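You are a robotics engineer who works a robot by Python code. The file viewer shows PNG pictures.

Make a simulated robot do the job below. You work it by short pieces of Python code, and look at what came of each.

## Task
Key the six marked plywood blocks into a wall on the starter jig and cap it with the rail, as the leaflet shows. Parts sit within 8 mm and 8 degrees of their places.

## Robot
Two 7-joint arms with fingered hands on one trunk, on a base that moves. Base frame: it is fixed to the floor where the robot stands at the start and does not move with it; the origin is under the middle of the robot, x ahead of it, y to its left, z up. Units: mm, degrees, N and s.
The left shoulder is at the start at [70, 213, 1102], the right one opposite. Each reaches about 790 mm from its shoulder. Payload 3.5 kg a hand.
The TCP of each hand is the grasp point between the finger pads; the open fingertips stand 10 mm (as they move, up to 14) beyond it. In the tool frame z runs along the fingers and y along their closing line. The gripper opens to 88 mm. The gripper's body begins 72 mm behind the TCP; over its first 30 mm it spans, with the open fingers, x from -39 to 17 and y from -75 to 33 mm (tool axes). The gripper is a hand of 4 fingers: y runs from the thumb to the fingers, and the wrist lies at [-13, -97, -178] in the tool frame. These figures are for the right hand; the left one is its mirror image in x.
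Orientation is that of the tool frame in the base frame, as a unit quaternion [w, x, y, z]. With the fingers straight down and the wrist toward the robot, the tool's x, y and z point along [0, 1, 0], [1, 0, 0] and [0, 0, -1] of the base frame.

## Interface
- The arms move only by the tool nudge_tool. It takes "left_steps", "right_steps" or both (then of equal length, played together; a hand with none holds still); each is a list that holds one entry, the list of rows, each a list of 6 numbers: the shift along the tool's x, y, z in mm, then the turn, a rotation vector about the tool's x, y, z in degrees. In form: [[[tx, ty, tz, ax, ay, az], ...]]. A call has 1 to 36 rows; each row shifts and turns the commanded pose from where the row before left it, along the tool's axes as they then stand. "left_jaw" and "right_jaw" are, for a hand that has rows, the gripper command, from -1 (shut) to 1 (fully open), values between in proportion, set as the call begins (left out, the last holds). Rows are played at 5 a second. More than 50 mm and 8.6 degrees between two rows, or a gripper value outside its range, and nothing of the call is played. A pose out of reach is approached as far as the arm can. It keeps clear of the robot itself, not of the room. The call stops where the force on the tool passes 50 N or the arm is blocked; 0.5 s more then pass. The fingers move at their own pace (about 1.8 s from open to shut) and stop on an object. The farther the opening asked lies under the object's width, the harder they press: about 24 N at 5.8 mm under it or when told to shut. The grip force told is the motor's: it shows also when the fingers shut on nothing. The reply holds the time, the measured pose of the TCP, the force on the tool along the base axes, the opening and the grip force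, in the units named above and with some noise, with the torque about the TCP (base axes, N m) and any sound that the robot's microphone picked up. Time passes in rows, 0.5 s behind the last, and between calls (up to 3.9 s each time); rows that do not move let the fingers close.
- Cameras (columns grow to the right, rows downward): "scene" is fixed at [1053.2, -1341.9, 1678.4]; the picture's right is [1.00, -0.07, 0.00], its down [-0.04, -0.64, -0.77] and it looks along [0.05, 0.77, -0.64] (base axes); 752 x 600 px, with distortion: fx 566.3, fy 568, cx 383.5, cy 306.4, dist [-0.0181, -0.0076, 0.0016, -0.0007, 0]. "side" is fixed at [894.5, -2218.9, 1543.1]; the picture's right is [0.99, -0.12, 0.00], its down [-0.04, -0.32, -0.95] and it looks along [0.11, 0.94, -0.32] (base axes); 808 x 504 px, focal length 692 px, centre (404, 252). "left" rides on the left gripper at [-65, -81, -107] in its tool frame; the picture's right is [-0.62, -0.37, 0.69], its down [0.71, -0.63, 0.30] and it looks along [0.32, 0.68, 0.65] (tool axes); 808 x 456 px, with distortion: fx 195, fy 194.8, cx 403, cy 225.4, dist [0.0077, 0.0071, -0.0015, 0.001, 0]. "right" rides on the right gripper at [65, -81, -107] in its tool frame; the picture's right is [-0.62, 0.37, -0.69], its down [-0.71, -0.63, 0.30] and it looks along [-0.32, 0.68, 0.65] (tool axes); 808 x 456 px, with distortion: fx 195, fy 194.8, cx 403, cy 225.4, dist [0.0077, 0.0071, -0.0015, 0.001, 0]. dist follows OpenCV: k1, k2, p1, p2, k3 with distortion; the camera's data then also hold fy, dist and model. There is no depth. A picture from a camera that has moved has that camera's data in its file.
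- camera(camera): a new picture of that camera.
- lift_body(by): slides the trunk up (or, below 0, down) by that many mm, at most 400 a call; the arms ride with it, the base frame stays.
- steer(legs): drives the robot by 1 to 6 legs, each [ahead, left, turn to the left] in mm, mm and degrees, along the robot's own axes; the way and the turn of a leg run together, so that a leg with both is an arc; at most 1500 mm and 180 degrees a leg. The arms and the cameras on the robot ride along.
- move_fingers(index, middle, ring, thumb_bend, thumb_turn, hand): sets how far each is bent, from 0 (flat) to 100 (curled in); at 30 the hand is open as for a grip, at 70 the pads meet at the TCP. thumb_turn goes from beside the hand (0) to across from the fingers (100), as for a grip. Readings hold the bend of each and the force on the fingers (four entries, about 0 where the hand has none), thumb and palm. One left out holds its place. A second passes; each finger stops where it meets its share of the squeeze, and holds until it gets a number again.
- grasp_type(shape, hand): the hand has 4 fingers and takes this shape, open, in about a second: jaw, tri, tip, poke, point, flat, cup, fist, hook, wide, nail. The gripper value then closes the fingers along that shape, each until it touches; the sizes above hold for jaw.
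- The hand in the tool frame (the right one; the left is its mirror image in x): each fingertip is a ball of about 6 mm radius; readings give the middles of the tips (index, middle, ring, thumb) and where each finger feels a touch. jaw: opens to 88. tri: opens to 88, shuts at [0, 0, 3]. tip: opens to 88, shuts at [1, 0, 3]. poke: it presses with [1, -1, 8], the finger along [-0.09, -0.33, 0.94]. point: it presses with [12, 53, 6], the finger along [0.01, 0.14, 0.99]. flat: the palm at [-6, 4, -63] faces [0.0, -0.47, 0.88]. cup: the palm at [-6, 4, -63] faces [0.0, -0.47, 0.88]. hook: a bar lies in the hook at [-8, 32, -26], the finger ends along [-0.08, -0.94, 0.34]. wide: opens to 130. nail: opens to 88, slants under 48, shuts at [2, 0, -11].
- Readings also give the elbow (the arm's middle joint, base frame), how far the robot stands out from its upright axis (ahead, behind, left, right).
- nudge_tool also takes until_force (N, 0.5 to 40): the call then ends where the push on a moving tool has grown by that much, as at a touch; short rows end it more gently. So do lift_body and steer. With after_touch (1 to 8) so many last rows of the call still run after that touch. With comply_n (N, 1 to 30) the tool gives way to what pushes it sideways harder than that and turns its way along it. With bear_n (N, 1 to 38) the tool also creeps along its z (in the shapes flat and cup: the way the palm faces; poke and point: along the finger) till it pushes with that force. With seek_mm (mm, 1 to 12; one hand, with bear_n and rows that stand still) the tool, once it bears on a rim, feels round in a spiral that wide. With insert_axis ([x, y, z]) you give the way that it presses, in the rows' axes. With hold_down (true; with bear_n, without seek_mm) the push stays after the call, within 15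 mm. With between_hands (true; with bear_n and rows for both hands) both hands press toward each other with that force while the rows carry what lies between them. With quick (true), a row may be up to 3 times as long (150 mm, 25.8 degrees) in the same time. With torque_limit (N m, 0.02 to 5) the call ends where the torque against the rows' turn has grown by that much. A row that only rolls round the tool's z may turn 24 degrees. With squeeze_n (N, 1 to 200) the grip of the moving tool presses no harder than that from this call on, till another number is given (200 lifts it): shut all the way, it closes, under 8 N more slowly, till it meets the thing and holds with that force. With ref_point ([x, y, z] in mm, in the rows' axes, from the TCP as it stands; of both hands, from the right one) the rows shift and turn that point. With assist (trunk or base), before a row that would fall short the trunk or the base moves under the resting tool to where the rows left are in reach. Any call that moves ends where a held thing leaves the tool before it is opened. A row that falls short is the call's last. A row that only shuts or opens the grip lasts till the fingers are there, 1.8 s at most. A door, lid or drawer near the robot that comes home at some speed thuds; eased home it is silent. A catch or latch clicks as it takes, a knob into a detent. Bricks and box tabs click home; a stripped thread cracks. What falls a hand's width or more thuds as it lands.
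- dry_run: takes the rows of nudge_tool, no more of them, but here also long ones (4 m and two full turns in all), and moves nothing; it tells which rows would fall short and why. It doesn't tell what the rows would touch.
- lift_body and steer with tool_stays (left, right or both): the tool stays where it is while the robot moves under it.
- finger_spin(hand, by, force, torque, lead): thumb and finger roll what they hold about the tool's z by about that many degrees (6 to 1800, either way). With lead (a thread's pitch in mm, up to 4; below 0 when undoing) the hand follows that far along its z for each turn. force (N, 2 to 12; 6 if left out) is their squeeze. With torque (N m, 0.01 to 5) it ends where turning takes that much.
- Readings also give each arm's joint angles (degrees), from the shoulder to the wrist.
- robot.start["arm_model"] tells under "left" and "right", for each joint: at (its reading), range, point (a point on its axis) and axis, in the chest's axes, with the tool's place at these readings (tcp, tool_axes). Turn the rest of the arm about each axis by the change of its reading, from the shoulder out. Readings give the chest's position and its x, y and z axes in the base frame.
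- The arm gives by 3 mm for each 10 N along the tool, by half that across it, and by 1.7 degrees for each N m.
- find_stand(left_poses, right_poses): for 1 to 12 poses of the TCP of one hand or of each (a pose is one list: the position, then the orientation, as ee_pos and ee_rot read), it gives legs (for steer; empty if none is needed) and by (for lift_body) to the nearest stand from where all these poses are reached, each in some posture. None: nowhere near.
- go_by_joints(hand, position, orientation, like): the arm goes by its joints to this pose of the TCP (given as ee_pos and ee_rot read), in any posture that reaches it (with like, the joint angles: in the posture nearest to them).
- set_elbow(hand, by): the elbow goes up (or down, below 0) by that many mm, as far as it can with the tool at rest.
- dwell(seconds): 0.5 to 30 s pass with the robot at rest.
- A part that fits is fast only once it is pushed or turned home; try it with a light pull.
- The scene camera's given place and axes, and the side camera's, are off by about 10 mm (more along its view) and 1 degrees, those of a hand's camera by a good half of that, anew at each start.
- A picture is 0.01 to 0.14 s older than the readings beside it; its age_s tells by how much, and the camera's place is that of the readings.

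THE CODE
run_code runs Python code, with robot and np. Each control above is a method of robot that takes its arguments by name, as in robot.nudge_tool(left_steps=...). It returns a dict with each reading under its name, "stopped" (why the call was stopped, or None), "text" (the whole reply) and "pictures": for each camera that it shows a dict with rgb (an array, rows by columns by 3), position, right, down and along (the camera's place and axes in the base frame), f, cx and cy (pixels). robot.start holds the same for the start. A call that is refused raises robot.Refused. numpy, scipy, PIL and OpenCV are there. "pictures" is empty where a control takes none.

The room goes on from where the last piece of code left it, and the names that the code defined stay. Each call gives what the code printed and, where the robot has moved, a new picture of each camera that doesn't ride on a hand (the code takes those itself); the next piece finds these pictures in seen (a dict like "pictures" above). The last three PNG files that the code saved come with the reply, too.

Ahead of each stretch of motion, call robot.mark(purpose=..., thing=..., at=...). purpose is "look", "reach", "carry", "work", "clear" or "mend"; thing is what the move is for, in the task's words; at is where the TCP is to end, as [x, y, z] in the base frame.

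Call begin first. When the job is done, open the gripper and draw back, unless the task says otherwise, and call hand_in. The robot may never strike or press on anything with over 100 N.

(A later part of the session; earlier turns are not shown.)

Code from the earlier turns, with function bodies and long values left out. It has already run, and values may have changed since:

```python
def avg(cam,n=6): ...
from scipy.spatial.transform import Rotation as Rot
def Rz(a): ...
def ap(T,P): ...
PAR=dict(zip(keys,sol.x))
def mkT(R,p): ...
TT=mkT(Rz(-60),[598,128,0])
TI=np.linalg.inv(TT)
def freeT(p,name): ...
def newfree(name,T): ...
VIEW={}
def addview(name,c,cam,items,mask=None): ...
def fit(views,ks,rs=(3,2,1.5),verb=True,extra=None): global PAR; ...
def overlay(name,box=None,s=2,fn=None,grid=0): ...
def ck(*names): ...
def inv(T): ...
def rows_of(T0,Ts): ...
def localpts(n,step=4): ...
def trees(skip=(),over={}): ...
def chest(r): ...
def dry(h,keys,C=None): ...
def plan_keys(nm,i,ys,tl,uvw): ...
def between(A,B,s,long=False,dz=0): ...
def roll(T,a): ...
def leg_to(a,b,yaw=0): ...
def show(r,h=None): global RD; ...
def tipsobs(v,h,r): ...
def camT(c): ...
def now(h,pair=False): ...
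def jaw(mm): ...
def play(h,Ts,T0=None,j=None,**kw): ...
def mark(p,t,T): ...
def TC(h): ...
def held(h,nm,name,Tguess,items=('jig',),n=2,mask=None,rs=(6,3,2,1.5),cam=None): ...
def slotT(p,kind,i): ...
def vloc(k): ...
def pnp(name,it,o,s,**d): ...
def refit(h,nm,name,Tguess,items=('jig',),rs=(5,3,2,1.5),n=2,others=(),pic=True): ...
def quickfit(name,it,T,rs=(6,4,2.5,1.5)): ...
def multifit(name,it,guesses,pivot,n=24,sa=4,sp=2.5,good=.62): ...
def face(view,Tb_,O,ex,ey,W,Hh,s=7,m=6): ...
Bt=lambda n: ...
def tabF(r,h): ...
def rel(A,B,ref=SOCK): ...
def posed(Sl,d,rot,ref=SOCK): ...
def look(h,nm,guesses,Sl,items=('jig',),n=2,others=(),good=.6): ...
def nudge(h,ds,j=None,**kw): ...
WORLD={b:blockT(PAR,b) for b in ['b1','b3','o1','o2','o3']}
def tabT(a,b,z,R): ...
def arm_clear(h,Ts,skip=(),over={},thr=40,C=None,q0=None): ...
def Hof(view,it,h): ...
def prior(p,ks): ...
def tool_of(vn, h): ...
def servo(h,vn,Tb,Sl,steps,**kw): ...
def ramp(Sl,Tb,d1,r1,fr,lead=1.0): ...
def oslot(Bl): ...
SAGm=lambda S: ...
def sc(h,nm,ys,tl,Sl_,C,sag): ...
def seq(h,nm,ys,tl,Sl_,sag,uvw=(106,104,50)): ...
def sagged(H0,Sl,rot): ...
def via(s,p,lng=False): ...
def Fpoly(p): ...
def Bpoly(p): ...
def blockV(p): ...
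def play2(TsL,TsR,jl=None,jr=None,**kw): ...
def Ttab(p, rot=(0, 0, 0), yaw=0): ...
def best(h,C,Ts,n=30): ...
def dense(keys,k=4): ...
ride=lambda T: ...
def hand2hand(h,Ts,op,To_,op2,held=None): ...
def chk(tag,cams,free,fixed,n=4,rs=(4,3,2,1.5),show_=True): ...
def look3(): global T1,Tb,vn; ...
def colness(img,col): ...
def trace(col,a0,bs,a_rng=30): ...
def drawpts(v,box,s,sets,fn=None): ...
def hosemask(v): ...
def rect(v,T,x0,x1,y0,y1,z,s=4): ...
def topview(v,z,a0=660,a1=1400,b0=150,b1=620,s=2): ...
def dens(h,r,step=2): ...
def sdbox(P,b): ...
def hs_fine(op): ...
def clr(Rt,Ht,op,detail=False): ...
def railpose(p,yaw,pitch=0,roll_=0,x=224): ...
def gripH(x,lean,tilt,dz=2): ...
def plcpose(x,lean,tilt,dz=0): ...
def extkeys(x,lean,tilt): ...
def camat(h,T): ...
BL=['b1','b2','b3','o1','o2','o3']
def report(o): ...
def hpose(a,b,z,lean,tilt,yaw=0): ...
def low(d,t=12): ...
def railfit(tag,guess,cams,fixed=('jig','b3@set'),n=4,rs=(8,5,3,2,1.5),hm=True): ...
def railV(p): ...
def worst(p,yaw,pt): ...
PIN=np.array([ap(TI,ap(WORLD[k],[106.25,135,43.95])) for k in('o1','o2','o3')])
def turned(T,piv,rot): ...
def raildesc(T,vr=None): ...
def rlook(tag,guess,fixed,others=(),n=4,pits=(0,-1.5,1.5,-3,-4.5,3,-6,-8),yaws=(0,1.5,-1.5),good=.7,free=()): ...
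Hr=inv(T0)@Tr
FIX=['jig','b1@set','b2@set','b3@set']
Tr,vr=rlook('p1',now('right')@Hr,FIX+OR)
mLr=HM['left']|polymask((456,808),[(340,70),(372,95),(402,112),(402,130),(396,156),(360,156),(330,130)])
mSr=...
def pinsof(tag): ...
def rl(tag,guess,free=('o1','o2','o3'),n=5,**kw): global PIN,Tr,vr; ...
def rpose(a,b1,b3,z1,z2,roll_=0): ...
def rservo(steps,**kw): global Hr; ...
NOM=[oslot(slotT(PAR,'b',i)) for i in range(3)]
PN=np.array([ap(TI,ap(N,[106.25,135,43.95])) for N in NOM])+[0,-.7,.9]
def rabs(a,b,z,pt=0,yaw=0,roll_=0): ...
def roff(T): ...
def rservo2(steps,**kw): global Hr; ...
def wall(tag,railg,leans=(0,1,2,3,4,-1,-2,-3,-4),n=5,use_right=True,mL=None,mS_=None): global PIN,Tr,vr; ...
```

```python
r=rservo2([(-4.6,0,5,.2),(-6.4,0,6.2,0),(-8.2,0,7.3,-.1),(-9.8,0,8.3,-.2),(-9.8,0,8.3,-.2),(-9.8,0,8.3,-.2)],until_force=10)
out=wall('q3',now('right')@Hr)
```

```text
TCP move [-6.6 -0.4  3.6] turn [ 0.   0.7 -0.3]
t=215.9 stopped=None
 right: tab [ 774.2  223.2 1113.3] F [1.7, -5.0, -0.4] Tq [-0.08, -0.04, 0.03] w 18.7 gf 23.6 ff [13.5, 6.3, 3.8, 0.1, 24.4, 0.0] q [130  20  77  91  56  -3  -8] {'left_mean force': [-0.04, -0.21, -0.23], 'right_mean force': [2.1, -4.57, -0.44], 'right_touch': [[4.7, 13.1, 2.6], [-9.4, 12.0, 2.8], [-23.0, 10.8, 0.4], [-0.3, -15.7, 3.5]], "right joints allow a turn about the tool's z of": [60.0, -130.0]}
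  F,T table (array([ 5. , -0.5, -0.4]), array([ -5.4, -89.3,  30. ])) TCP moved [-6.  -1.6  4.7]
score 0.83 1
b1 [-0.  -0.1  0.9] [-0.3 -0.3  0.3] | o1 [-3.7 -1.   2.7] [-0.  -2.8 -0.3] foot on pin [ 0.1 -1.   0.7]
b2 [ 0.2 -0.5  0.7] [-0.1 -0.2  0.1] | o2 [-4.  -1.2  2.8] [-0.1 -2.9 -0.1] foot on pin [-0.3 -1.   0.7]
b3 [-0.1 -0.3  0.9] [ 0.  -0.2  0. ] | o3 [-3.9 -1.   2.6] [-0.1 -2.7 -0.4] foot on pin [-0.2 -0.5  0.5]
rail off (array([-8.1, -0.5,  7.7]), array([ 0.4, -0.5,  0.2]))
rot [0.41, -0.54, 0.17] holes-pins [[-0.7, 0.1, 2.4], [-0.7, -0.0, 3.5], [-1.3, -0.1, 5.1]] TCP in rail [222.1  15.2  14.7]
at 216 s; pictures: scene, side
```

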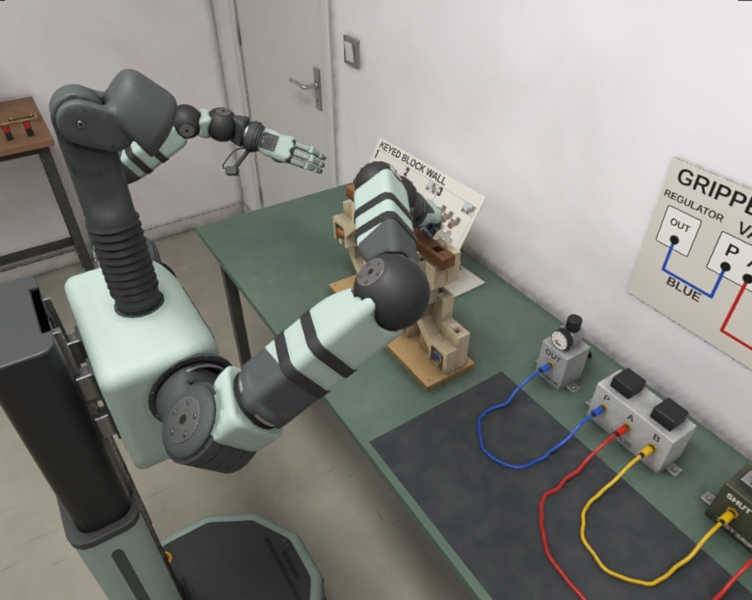

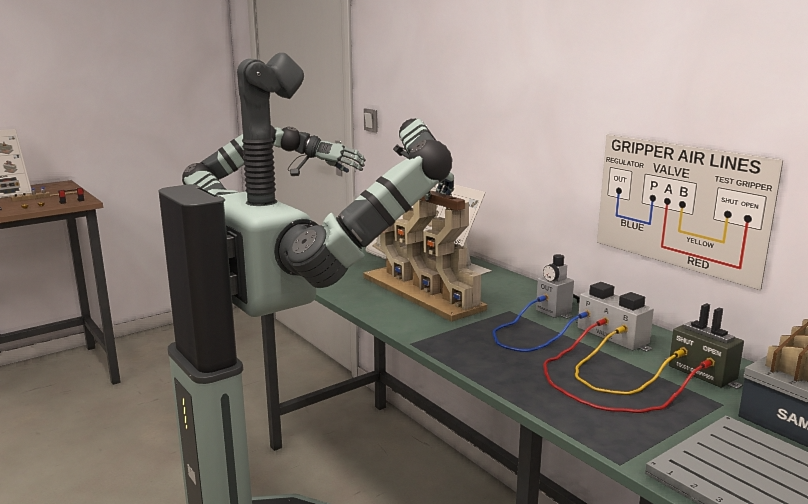

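```python
r=rservo2([(-9.6,-.3,8.3,.3),(-11,-.2,8.9,.1),(-11,-.2,8.9,.1),(-11,-.2,8.9,.1)],until_force=5)
out=wall('q4',now('right')@Hr)
```

```text
TCP move [-2.8  0.2  0.8] turn [-0.4  0.4 -0.2]
t=216.9 stopped=None
 right: tab [ 771.2  224.1 1115.2] F [2.3, -4.1, 1.0] Tq [-0.09, -0.06, 0.03] w 18.7 gf 24.1 ff [13.4, 6.1, 4.5, 0.1, 25.1, 0.0] q [130  20  78  90  55  -4  -8] {'left_mean force': [-0.16, 0.57, 0.13], 'right_mean force': [2.2, -4.83, 0.24], 'right_touch': [[4.9, 13.2, 3.1], [-9.9, 12.4, 2.8], [-22.5, 10.6, -0.4], [-1.0, -15.3, 2.4]], "right joints allow a turn about the tool's z of": [60.0, -130.0]}
  F,T table (array([ 5.3, -0.5,  0.2]), array([   7. , -107.9,   30. ])) TCP moved [-2.4  0.7  1.5]
score 0.84 1
b1 [ 0.  -0.   0.8] [-0.3 -0.3  0.3] | o1 [-4.9 -0.9  3.6] [-0.1 -3.9 -0.2] foot on pin [ 0.2 -1.   1. ]
b2 [ 0.1 -0.5  0.7] [-0.1 -0.2  0.1] | o2 [-5.1 -1.1  3.4] [-0.2 -4.1 -0. ] foot on pin [ 0.  -0.8  0.9]
b3 [-0.2 -0.3  0.9] [-0.  -0.2  0. ] | o3 [-5.  -0.9  3.4] [-0.1 -3.9 -0.3] foot on pin [ 0.3 -0.5  0.9]
rail off (array([-10.5,  -0.3,   9.4]), array([ 0.2, -0.5,  0.2]))
rot [0.23, -0.48, 0.16] holes-pins [[-0.7, 0.0, 2.6], [-0.7, -0.1, 3.7], [-1.3, -0.0, 5.0]] TCP in rail [222.   15.3  14.6]
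at 217 s; pictures: scene, side
```

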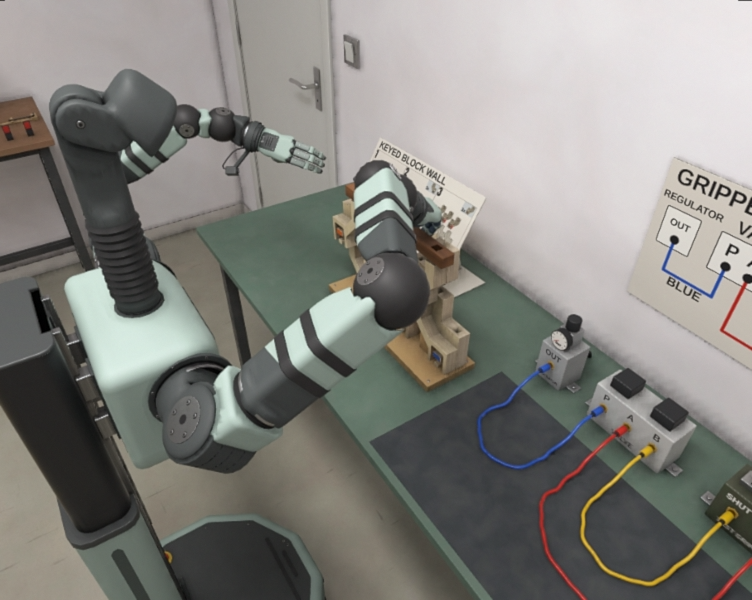

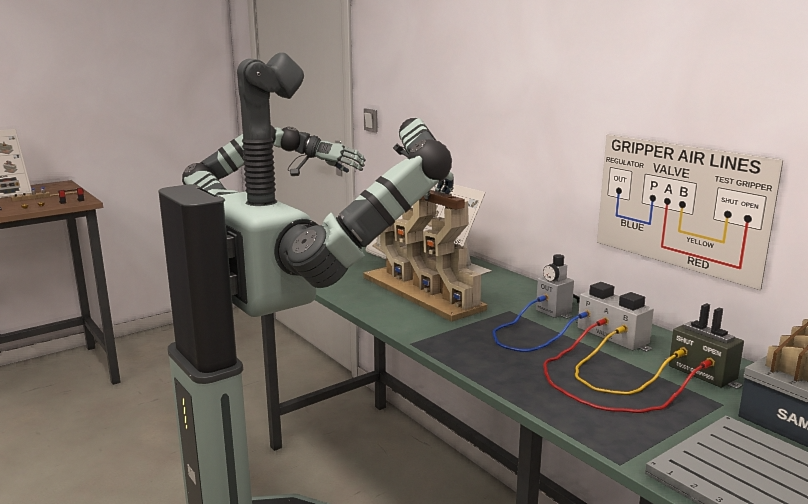

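```python
r=rservo2([(-9.3,-.2,8.3,.3),(-7.5,-.2,6.8,.2),(-5.5,-.2,5.2,.1),(-3.5,-.2,3.6,0),(-2,-.2,2.4,0),(-1.2,-.2,1.8,0),(-1.2,-.2,1.8,0),(-1.2,-.2,1.8,0)])
out=wall('q5',now('right')@Hr)
```

```text
TCP move [ 9.5  0.  -8. ] turn [-0.2  0.5 -0.2]
t=218.6 stopped=None
 right: tab [ 779.8  223.  1106.8] F [0.7, -3.5, -0.7] Tq [-0.07, -0.03, 0.03] w 18.6 gf 24.3 ff [13.7, 5.8, 4.1, 0.0, 24.6, 0.1] q [129  22  77  93  54  -3  -8] {'left_mean force': [-0.44, 0.2, 0.04], 'right_mean force': [0.9, -3.75, 0.24], 'right_touch': [[5.1, 12.9, 2.4], [-8.9, 11.8, 2.7], [-23.7, 11.5, -0.9], [0.1, -16.2, 1.9]], "right joints allow a turn about the tool's z of": [60.0, -130.0]}
  F,T table (array([ 3.7, -1.1,  0.2]), array([ -9. , -75.6,  30. ])) TCP moved [ 8.2 -1.3 -8.8]
score 0.81 1
b1 [-0.  -0.   0.8] [-0.4 -0.3  0.3] | o1 [-1.2 -0.9  1.1] [-0.1 -0.6 -0.3] foot on pin [-0.2 -1.   0.1]
b2 [ 0.1 -0.6  0.7] [-0.1 -0.1  0.1] | o2 [-1.4 -1.2  1.1] [-0.4 -0.8 -0.3] foot on pin [-0.3 -0.9 -0. ]
b3 [-0.1 -0.2  0.9] [ 0.  -0.2 -0. ] | o3 [-1.4 -1.2  1.1] [-0.4 -0.4 -0.9] foot on pin [-0.3 -0.9  0.1]
rail off (array([-2.9, -0.7,  2.4]), array([0. , 0.1, 0. ]))
rot [0.04, 0.15, 0.01] holes-pins [[-0.6, 0.0, 2.1], [-0.5, -0.3, 1.5], [-1.2, -0.3, 1.4]] TCP in rail [222.5  15.4  14.5]
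at 219 s; pictures: scene, side
```

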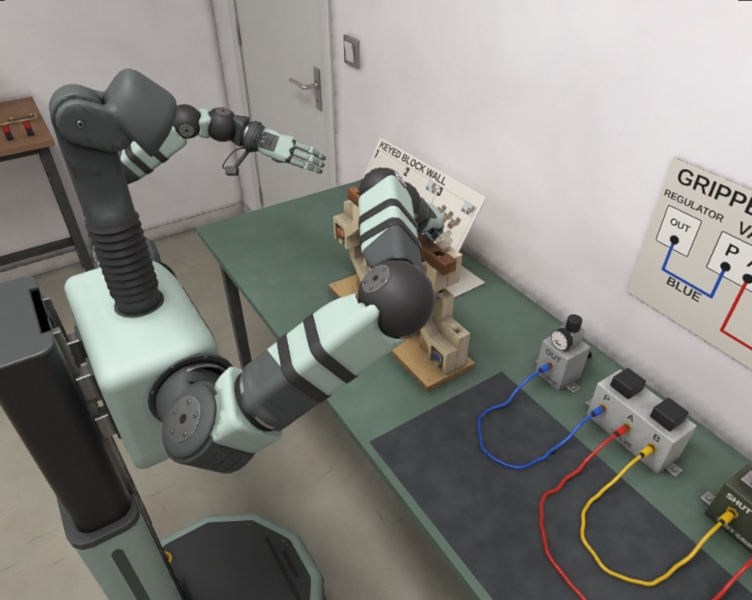

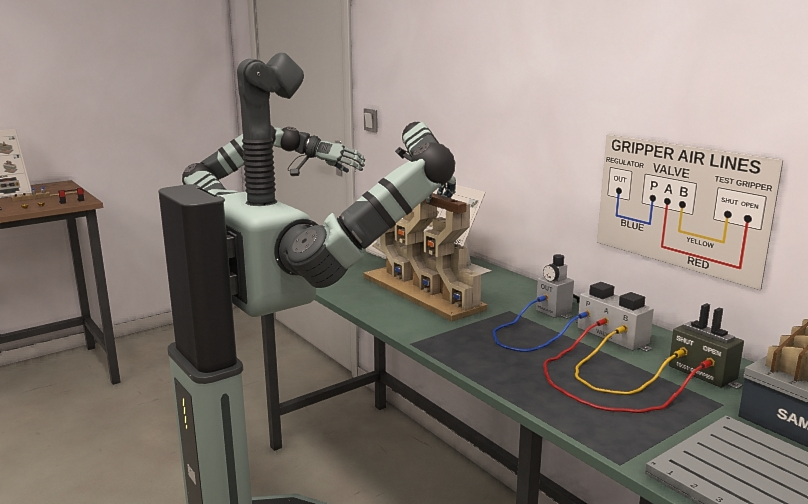

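```python
r=rservo2([(-1.8,-.6,2.2,0),(-.5,-.5,2,0),(.8,-.5,1.7,0),(2,-.5,1.4,0),(2,-.5,1.4,0),(2,-.5,1.4,0),(2,-.5,1.4,0)])
out=wall('q6',now('right')@Hr)
```

```text
TCP move [ 4.9  0.2 -0.9] turn [-0.  -0.1 -0. ]
t=220.1 stopped=None
 right: tab [ 782.8  222.7 1106.3] F [-0.5, -1.6, -1.2] Tq [-0.07, 0.02, 0.04] w 18.6 gf 24.1 ff [13.6, 5.7, 4.1, 0.0, 24.0, 0.0] q [128  23  78  93  55  -2  -9] {'left_mean force': [-0.05, 0.15, -0.03], 'right_mean force': [0.03, -1.3, -1.31], 'right_touch': [[5.8, 12.5, 2.1], [-9.6, 11.8, 2.5], [-22.7, 10.7, 0.4], [0.1, -15.7, 1.2]], "right joints allow a turn about the tool's z of": [60.0, -130.0]}
  F,T table (array([ 1.1, -0.6, -1.3]), array([-52.3, -50.6,  40. ])) TCP moved [ 3.1  0.4 -1.4]
score 0.81 1
b1 [0.1 0.1 0.6] [-0.2 -0.3  0.3] | o1 [ 0.4 -0.7  0.5] [-0.   0.8 -0.2] foot on pin [-0.4 -0.8  0.5]
b2 [ 0.  -0.5  0.7] [-0.3 -0.1  0.1] | o2 [ 0.1 -1.   0.5] [-0.5  0.6 -0.1] foot on pin [-0.5 -1.3  0.1]
b3 [-0.  -0.2  0.8] [ 0.  -0.3 -0.1] | o3 [ 0.2 -1.1  0.8] [-0.3  0.9 -0.6] foot on pin [-0.4 -1.   0.6]
rail off (array([ 0.6, -0.4,  0.6]), array([-0.1,  0.1,  0.1]))
rot [-0.06, 0.07, 0.05] holes-pins [[-0.3, 0.1, 1.9], [-0.1, -0.5, 1.3], [-0.9, -0.2, 1.3]] TCP in rail [222.7  15.4  14.5]
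at 220 s; pictures: scene, side
```

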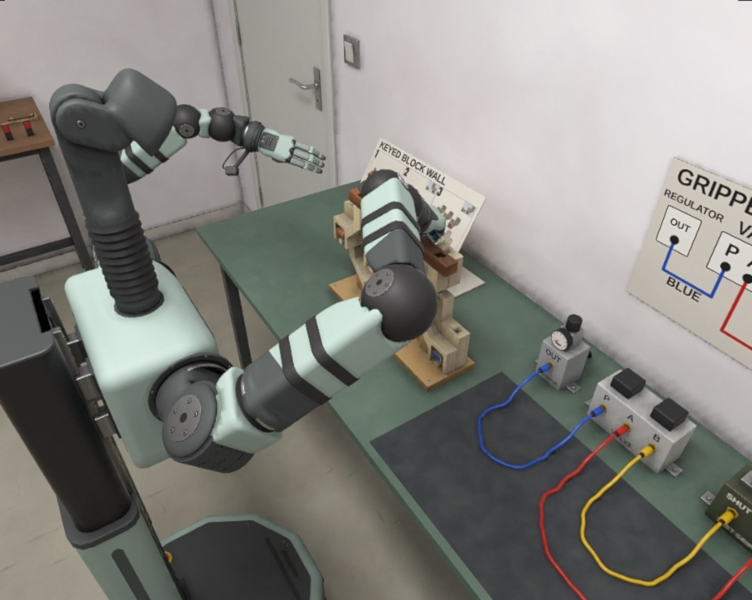

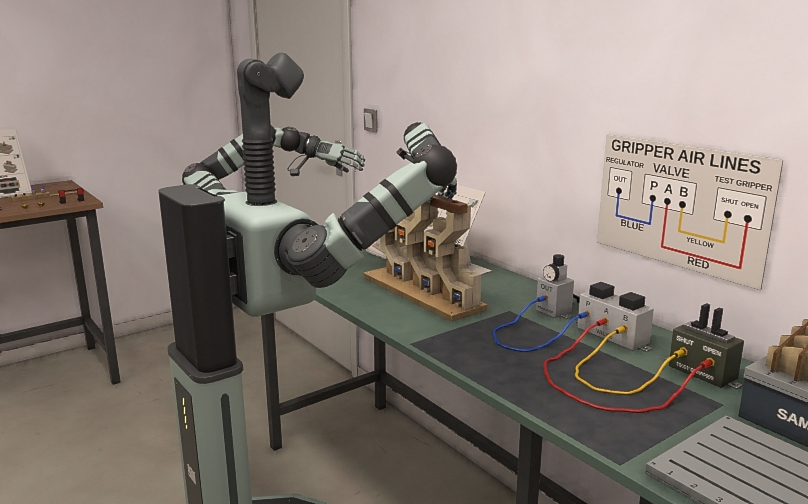

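```python
r=rservo2([(2,-.4,.3,0),(3.4,-.4,-.2,0),(4.7,-.4,-.7,0),(4.7,-.4,-.7,0),(4.7,-.4,-.7,0),(4.7,-.4,-.7,0)])
out=wall('q7',now('right')@Hr)
```

```text
TCP move [ 4.1 -0.1 -1.3] turn [ 0.1 -0.1 -0.1]
t=221.4 stopped=None
 right: tab [ 786.3  223.3 1104.2] F [-1.1, -2.3, -0.9] Tq [-0.05, -0.03, 0.1] w 18.6 gf 24.0 ff [13.2, 5.7, 4.3, 0.1, 24.3, 0.1] q [128  24  78  93  55  -2  -9] {'left_mean force': [-0.16, 0.18, -0.03], 'right_mean force': [-0.51, -1.8, -1.13], 'right_touch': [[6.2, 12.9, 3.2], [-9.6, 11.9, 3.2], [-22.6, 10.7, 0.1], [-0.3, -16.1, 2.4]], "right joints allow a turn about the tool's z of": [60.0, -130.0]}
  F,T table (array([ 1.3, -1.3, -1.1]), array([  1. , -58.3, 100. ])) TCP moved [ 4.7 -0.1 -1. ]
score 0.82 1
b1 [ 0.1 -0.   0.8] [-0.3 -0.3  0.2] | o1 [ 2.3 -0.8  0.1] [-0.   2.3 -0.1] foot on pin [-0.3 -0.9  0.7]
b2 [ 0.1 -0.6  0.8] [-0.1 -0.2  0.1] | o2 [ 2.1 -1.   0.1] [-0.4  2.1  0. ] foot on pin [-0.4 -0.9  0.5]
b3 [-0.1 -0.2  0.8] [ 0.1 -0.3 -0.1] | o3 [ 2. -1.  0.] [-0.   2.2 -0.2] foot on pin [-0.2 -0.7  0.6]
rail off (array([ 4.5, -0.3, -0.6]), array([-0.1, -0.2,  0.1]))
rot [-0.12, -0.17, 0.09] holes-pins [[0.0, 0.1, 1.7], [0.0, -0.4, 1.9], [-0.3, -0.1, 2.5]] TCP in rail [222.8  15.6  14.3]
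at 221 s; pictures: scene, side
```

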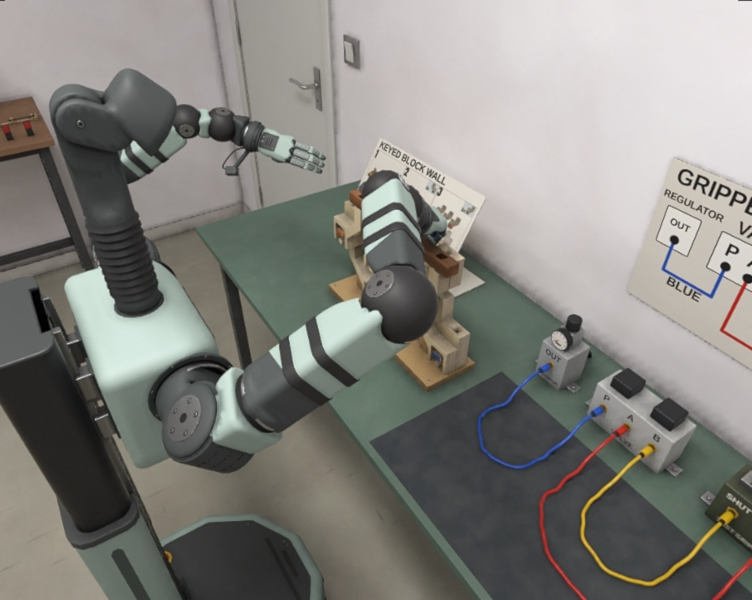

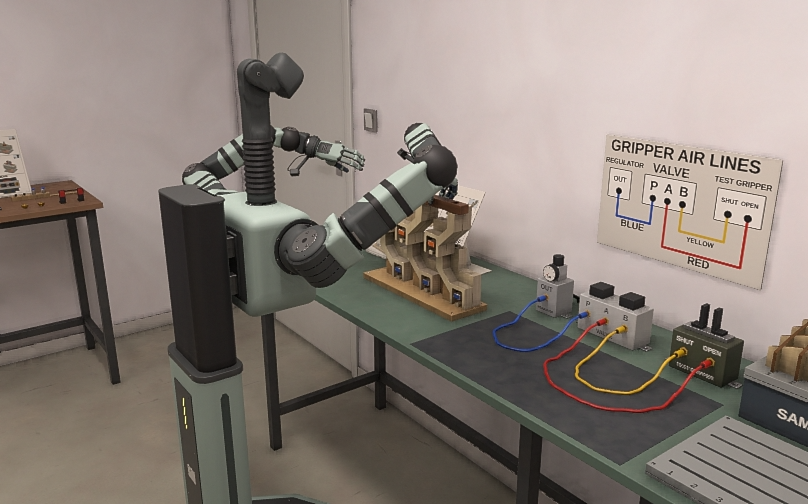

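```python
from scipy.optimize import linprog
from matplotlib.path import Path as _P
from scipy.optimize import linprog
def feas(cons,loads,mu,K=16):
    W=sum(np.r_[f,np.cross(p,f)] for p,f in loads); G_=[]
    for p,n in cons:
        n=np.array(n,float); t1=np.cross(n,[0,0,1] if abs(n[2])<.9 else [1,0,0]); t1/=np.linalg.norm(t1); t2=np.cross(n,t1)
        for k in range(K):
            f=n+mu*(np.cos(2*np.pi*k/K)*t1+np.sin(2*np.pi*k/K)*t2); G_.append(np.r_[f,np.cross(p,f)])
    return linprog(np.ones(len(G_)),A_eq=np.array(G_).T,b_eq=-W,bounds=(0,None)).status==0
def mumin(cons,loads,K=16):
    lo,hi=.02,1.2
    for _ in range(9):
        m=(lo+hi)/2
        if feas(cons,loads,m,K): hi=m
        else: lo=m
    return round(hi,2)
foot=[((13.6,-14.5,0),(0,0,1)),((13.6,14.5,0),(0,0,1))]
for cb in(-9,-12):
  for cx in(29,32):
    blk=[(np.array([cx,cb,70.]),np.array([0,0,-3.4]))]; rail=[(np.array([69.,-29.4,135]),np.array([0,0,-.43]))]
    out_=[]
    for nm,cons in(('flat',foot+[((-7.4,-7.4,14),(-1,0,0)),((-7.4,7.4,14),(-1,0,0))]),('yaw+',foot+[((-7.4,-7.4,14),(-1,0,0)),((7.4,7.4,.4),(1,0,0))]),('yaw-',foot+[((-7.4,7.4,14),(-1,0,0)),((7.4,-7.4,.4),(1,0,0))])):
        out_.append((nm,mumin(cons,blk),mumin(cons,blk+rail),mumin(cons,blk+rail,4)))
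    print(cx,cb,out_)
```

```text
29 -9 [('flat', 0.49, 0.56, 0.61), ('yaw+', 0.33, 0.36, 0.43), ('yaw-', 0.38, 0.41, 0.49)]
32 -9 [('flat', 0.53, 0.59, 0.64), ('yaw+', 0.35, 0.37, 0.45), ('yaw-', 0.4, 0.42, 0.51)]
29 -12 [('flat', 0.5, 0.57, 0.65), ('yaw+', 0.32, 0.35, 0.42), ('yaw-', 0.38, 0.42, 0.5)]
32 -12 [('flat', 0.55, 0.6, 0.68), ('yaw+', 0.34, 0.37, 0.44), ('yaw-', 0.4, 0.43, 0.52)]
at 221 s; pictures: none, as the robot has not moved
```

```python
mark('mend','rail',rabs(-10,0,8)@inv(Hr))
r=rservo2([(3,-.2,0,0),(.3,-.1,1.3,0),(-2.6,0,2.8,0),(-5.5,0,4.6,0),(-8.2,0,6.4,0),(-10.5,0,7.8,0),(-12,0,8.6,0),(-12,0,8.6,0),(-12,0,8.6,0)],until_force=10)
out=wall('q8',now('right')@Hr,n=8)
```

```text
TCP move [-16.4   0.2   9. ] turn [ 0.1  0.2 -0.1]
t=223.4 stopped=None
 right: tab [ 772.8  224.7 1112.9] F [1.0, -4.8, -1.3] Tq [-0.07, -0.02, 0.09] w 18.3 gf 24.0 ff [13.1, 5.0, 4.4, 0.1, 23.5, 0.0] q [129  20  78  91  56  -3  -8] {'left_mean force': [0.05, 0.0, -0.15], 'right_mean force': [1.11, -4.27, -1.74], 'right_touch': [[5.9, 12.6, 3.5], [-9.0, 12.0, 2.5], [-23.7, 11.1, 0.2], [0.4, -16.2, 2.2]], "right joints allow a turn about the tool's z of": [60.0, -130.0]}
  F,T table (array([ 4.3, -1.2, -1.7]), array([-17.7, -70.6,  90. ])) TCP moved [-15.2   0.1   9.7]
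score 0.83 1
b1 [ 0.  -0.1  0.8] [-0.3 -0.3  0.2] | o1 [-4.6 -0.8  3.3] [-0.1 -3.6 -0.1] foot on pin [ 0.2 -0.9  0.8]
b2 [ 0.1 -0.5  0.6] [-0.2 -0.1  0.2] | o2 [-4.8 -1.   3.3] [-0.2 -3.8  0. ] foot on pin [-0.1 -1.   0.8]
b3 [-0.1 -0.3  0.9] [ 0.1 -0.3 -0. ] | o3 [-4.8 -0.9  3.2] [-0.1 -3.6 -0.2] foot on pin [ 0.1 -0.5  0.8]
rail off (array([-9.9, -0.1,  7.9]), array([-0.2, -0.5,  0.1]))
rot [-0.19, -0.51, 0.14] holes-pins [[-0.8, 0.1, 1.5], [-0.7, -0.1, 2.5], [-1.3, -0.1, 4.1]] TCP in rail [222.8  15.5  14.5]
at 223 s; pictures: scene, side
```

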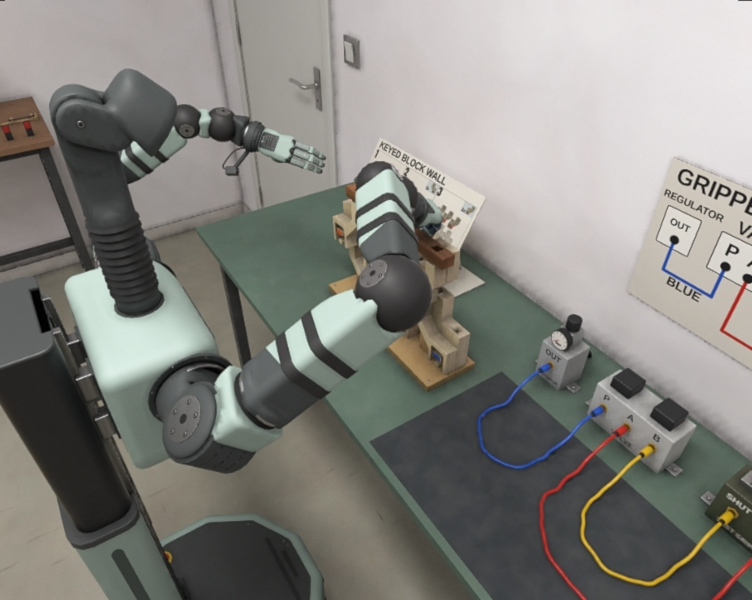

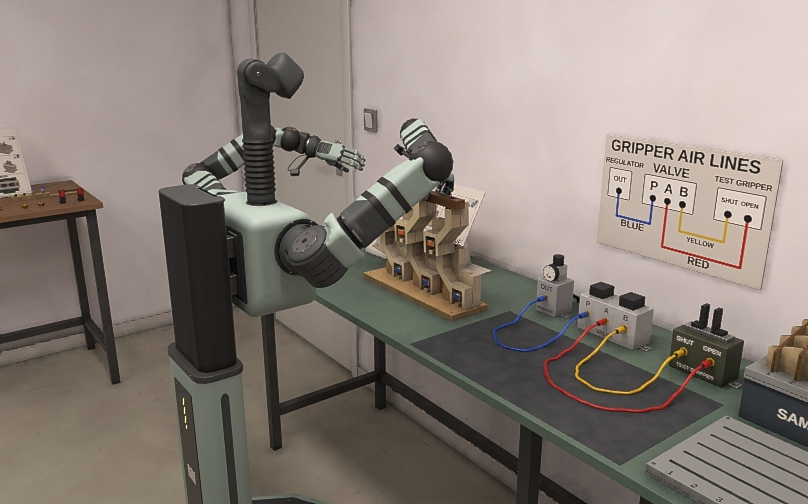

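```python
st=[(-9.7,-.2,8.6,-.3,.3),(-9.2,-.3,8.8,-.7,.5)]+[(a,-.3,8.8-(a+9.2)*.24,-.8,.5) for a in np.linspace(-8.2,-.4,9)]; st+=[st[-1]]*2
r=rservo2(st)
out=wall('q9',now('right')@Hr,n=8)
```

```text
TCP move [ 9.8  0.1 -2.5] turn [0.2 1.3 0.4]
t=226.1 stopped=None
 right: tab [ 780.9  224.7 1110.7] F [-0.3, -1.7, -1.7] Tq [-0.11, -0.03, 0.07] w 18.3 gf 23.5 ff [13.0, 5.0, 4.0, 0.0, 23.0, 0.0] q [129  23  78  93  54  -2  -8] {'left_mean force': [0.22, -0.13, 0.08], 'right_mean force': [-0.24, -2.84, -2.5], 'right_touch': [[6.0, 13.3, 3.1], [-8.8, 12.5, 3.1], [-23.1, 10.1, -1.3], [0.1, -15.9, 3.3]], "right joints allow a turn about the tool's z of": [60.0, -130.0]}
  F,T table (array([ 2.3, -1.6, -2.5]), array([ -29. , -110.3,   70. ])) TCP moved [ 7.9  0.4 -2.9]
score 0.81 1
b1 [ 0.  -0.   0.8] [-0.3 -0.2  0.3] | o1 [-0.9 -0.7  1.1] [-0.1 -0.4 -0.1] foot on pin [-0.3 -1.   0.1]
b2 [-0.1 -0.6  0.7] [-0.2 -0.1  0.2] | o2 [-1.2 -1.1  1.1] [-0.2 -0.6 -0.1] foot on pin [-0.3 -0.9  0.1]
b3 [-0.1 -0.2  0.9] [ 0.1 -0.3 -0.2] | o3 [-1.  -0.9  0.9] [-0.3 -0.3 -0.6] foot on pin [-0.1 -0.7  0.1]
rail off (array([-2.2, -0.3,  4.4]), array([-0.2, -1.2,  0.1]))
rot [-0.25, -1.16, 0.06] holes-pins [[-0.5, 0.0, 1.1], [-0.3, -0.1, 3.6], [-1.0, -0.2, 6.8]] TCP in rail [223.2  15.5  14.5]
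at 226 s; pictures: scene, side
```

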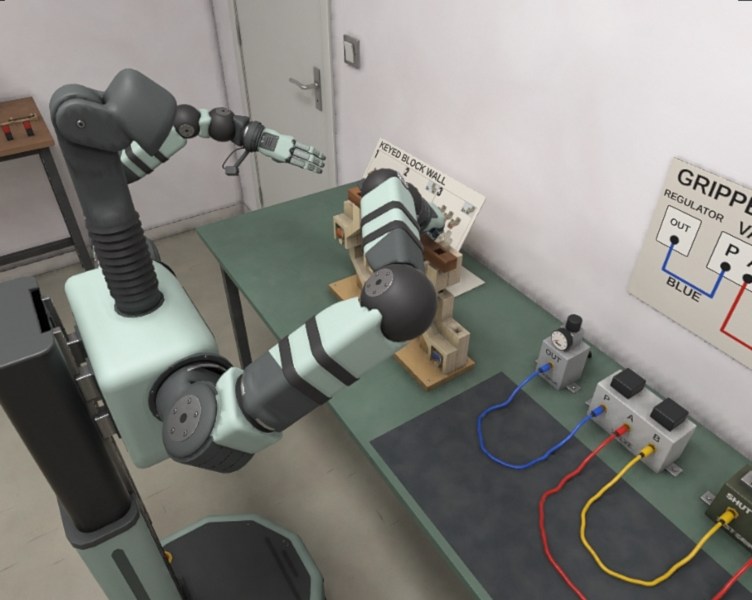

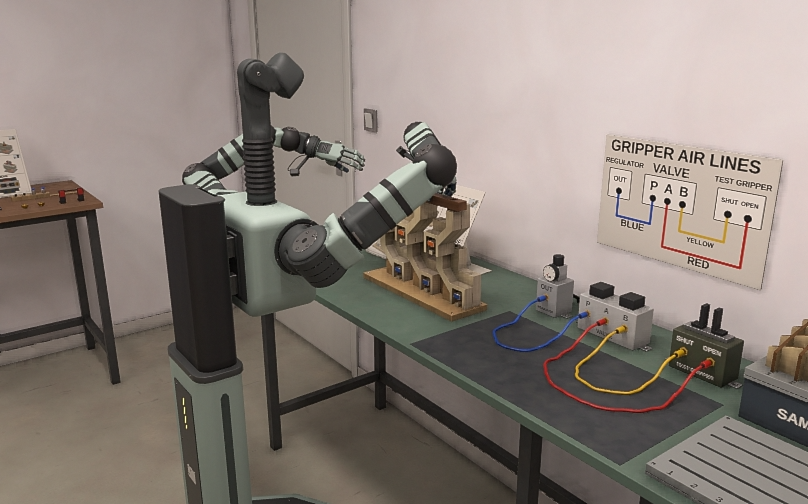

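```python
r=rservo2([(-4,-.8,5,.8,.2),(-6.6,-1,6,.5,.2),(-9.2,-1.1,7.4,.3,.2),(-11.4,-1.1,8.6,.2,.2),(-13,-1.1,9.4,.2,.2),(-13,-1.1,9.4,.2,.2),(-13,-1.1,9.4,.2,.2)],until_force=10)
out=wall('r1',now('right')@Hr,n=8)
```

```text
TCP move [-10.5  -0.7   4.1] turn [0.3 1.  0.1]
t=227.8 stopped=None
 right: tab [ 771.1  222.9 1116.1] F [2.3, -5.3, 0.4] Tq [-0.08, -0.02, 0.06] w 18.3 gf 24.2 ff [13.3, 5.3, 4.3, 0.0, 23.9, 0.0] q [129  22  79  92  54  -2  -7] {'left_mean force': [-0.27, 0.13, -0.31], 'right_mean force': [1.75, -4.73, -0.18], 'right_touch': [[6.4, 12.4, 3.5], [-9.3, 11.8, 3.3], [-23.5, 10.2, -0.5], [-0.6, -16.0, 2.4]], "right joints allow a turn about the tool's z of": [60.0, -130.0]}
  F,T table (array([ 5. , -0.8, -0.2]), array([-22.7, -79.3,  60. ])) TCP moved [-7.9 -1.2  3.5]
score 0.82 1
b1 [-0.  -0.1  0.9] [-0.3 -0.3  0.3] | o1 [-4.8 -1.   3.5] [-0.  -3.8 -0.2] foot on pin [ 0.2 -1.   0.9]
b2 [-0.1 -0.6  0.9] [-0.1 -0.2  0.1] | o2 [-5.  -1.4  3.3] [-0.1 -3.9 -0.2] foot on pin [ 0.2 -0.9  0.6]
b3 [-0.1 -0.2  0.8] [ 0.  -0.3  0. ] | o3 [-4.9 -1.2  3.3] [-0.  -3.6 -0.7] foot on pin [ 0.2 -0.6  0.9]
rail off (array([-10.3,  -0.7,   9.5]), array([ 0.9, -1. ,  0.1]))
rot [0.89, -1.02, 0.08] holes-pins [[-0.7, 0.0, 1.7], [-0.7, -0.0, 4.1], [-1.3, 0.0, 6.7]] TCP in rail [222.7  15.5  14.2]
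at 228 s; pictures: scene, side
```

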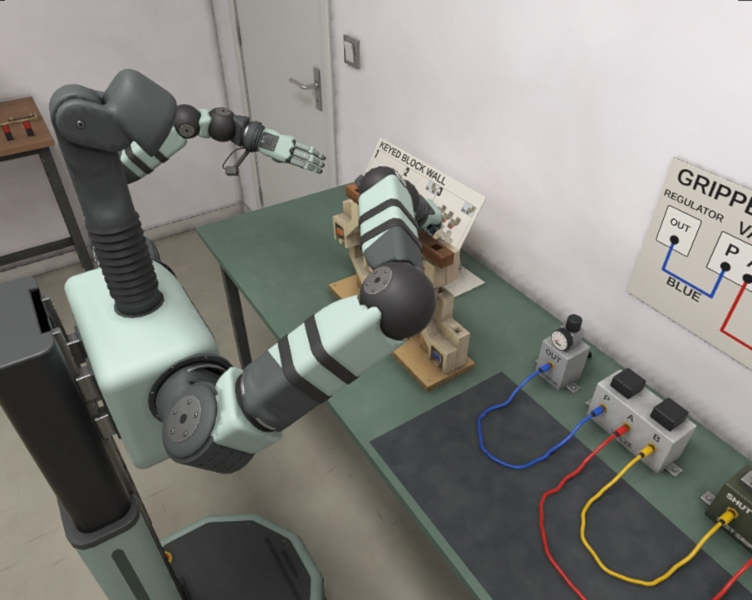

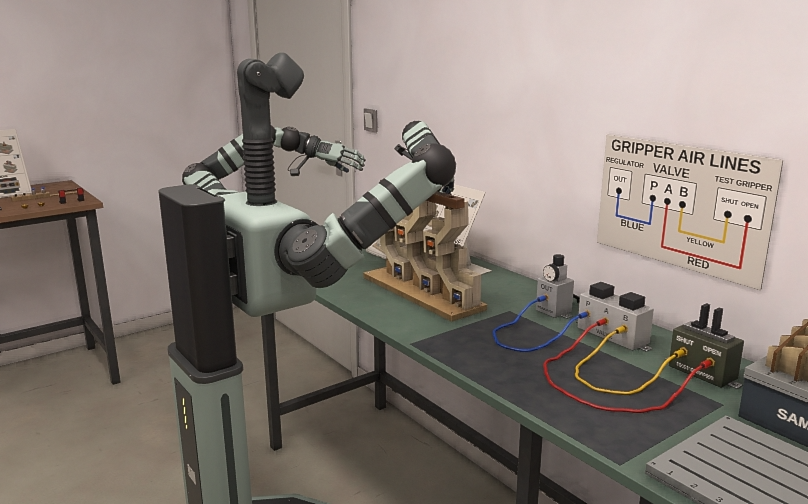

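```python
r=rservo2([(2.5,-.7,3.6,.2,.2,.3)]*3)
out=wall('r2',now('right')@Hr,n=8)
```

```text
TCP move [13.   0.3 -6.7] turn [-0.6  0.8  0.1]
t=228.6 stopped=None
 right: tab [ 782.3  224.6 1108.8] F [0.8, -2.0, -0.3] Tq [-0.06, -0.05, 0.05] w 18.2 gf 23.7 ff [13.4, 5.3, 4.1, 0.1, 23.3, 0.1] q [128  25  78  94  53  -2  -8] {'left_mean force': [-0.18, 0.21, -0.25], 'right_mean force': [-0.21, -2.24, -0.51], 'right_touch': [[6.0, 13.7, 3.4], [-9.4, 12.2, 3.6], [-23.4, 11.0, -1.4], [0.0, -16.0, 1.4]], "right joints allow a turn about the tool's z of": [60.0, -130.0]}
  F,T table (array([ 1.8, -1.3, -0.5]), array([ 13.3, -77. ,  50. ])) TCP moved [10.7  0.5 -6.7]
score 0.82 1
b1 [0.1 0.  0.8] [-0.3 -0.2  0.2] | o1 [ 0.3 -0.7  1. ] [-0.1  0.5 -0.1] foot on pin [-0.2 -1.   0.5]
b2 [ 0.2 -0.4  0.6] [-0.3 -0.1  0.2] | o2 [-0.  -1.1  0.9] [-0.2  0.4 -0. ] foot on pin [-0.7 -1.2  0.5]
b3 [-0.1 -0.3  1.1] [ 0.3 -0.4 -0.2] | o3 [-0.  -0.9  0.8] [-0.1  0.7 -0.4] foot on pin [-0.1 -0.3  0.4]
rail off (array([ 0.4, -0.2,  2.9]), array([ 0.4, -0.8,  0.1]))
rot [0.37, -0.85, 0.11] holes-pins [[-0.2, 0.0, 1.3], [-0.1, -0.1, 3.2], [-0.6, -0.0, 5.5]] TCP in rail [223.   15.5  14.1]
at 229 s; pictures: scene, side
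```

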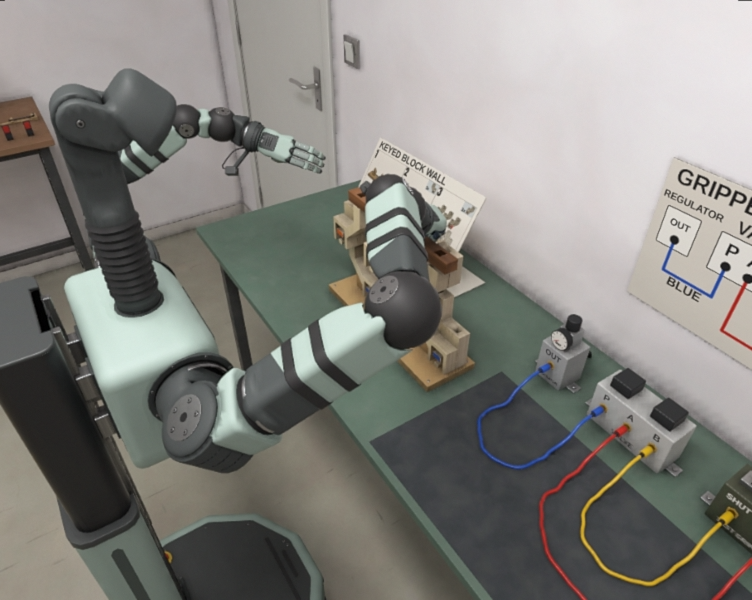

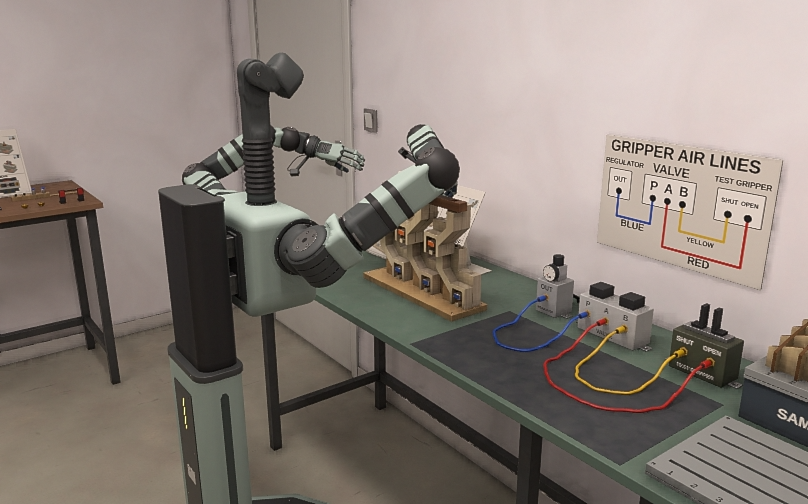

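```python
import time, inspect
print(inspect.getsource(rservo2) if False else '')
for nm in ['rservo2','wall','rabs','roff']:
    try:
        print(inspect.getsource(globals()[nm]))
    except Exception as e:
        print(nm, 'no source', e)
from PIL import Image
for c in ['left','right','scene']:
    r=robot.camera(camera=c)
    im=r['pictures'][c]['rgb']
    Image.fromarray(im).resize((im.shape[1]*2,im.shape[0]*2),Image.LANCZOS).save(f'/tmp/cur_{c}.png')
print(r['text'][:1500])
```

```text

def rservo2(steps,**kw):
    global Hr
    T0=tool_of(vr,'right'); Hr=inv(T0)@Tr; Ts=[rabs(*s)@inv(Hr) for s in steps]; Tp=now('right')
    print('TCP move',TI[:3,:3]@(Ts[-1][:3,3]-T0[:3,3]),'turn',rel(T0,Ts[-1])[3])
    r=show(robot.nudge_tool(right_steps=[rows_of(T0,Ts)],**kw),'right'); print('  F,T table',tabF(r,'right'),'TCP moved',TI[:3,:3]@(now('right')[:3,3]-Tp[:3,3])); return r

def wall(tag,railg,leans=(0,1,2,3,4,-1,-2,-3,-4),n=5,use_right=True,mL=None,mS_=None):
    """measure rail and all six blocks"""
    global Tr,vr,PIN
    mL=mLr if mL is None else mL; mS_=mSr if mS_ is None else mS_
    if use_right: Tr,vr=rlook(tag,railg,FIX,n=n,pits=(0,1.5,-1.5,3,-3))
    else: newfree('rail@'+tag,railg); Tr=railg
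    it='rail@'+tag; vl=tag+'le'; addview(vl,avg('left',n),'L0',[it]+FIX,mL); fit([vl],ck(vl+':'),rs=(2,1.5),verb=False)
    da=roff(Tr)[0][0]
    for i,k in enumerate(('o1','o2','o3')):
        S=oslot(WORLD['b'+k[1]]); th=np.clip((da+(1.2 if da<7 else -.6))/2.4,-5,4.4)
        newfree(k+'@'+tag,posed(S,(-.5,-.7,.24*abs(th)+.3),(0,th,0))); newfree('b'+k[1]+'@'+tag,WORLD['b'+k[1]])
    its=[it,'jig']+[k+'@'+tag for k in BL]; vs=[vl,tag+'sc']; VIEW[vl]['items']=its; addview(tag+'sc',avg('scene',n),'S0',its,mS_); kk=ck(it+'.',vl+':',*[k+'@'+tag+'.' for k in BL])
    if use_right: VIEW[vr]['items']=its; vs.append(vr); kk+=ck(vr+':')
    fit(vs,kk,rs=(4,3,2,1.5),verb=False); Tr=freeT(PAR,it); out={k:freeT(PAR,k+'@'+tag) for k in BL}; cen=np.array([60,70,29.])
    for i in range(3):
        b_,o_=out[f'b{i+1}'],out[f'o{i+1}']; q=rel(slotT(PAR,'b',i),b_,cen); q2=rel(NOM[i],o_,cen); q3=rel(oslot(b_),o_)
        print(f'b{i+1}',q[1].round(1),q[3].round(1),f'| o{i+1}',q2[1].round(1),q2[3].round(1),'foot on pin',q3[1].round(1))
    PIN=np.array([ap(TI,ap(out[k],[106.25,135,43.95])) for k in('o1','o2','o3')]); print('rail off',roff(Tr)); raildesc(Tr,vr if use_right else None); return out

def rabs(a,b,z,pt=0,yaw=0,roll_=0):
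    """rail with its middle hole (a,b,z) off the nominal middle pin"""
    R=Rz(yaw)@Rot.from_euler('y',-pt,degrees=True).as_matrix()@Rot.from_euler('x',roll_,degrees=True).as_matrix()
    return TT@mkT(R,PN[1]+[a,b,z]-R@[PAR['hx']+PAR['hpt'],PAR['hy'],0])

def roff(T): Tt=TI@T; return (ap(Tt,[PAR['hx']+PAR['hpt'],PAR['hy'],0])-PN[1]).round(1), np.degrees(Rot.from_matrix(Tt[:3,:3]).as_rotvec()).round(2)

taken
at 229 s; pictures: cur_left.png, cur_right.png, cur_scene.png
```

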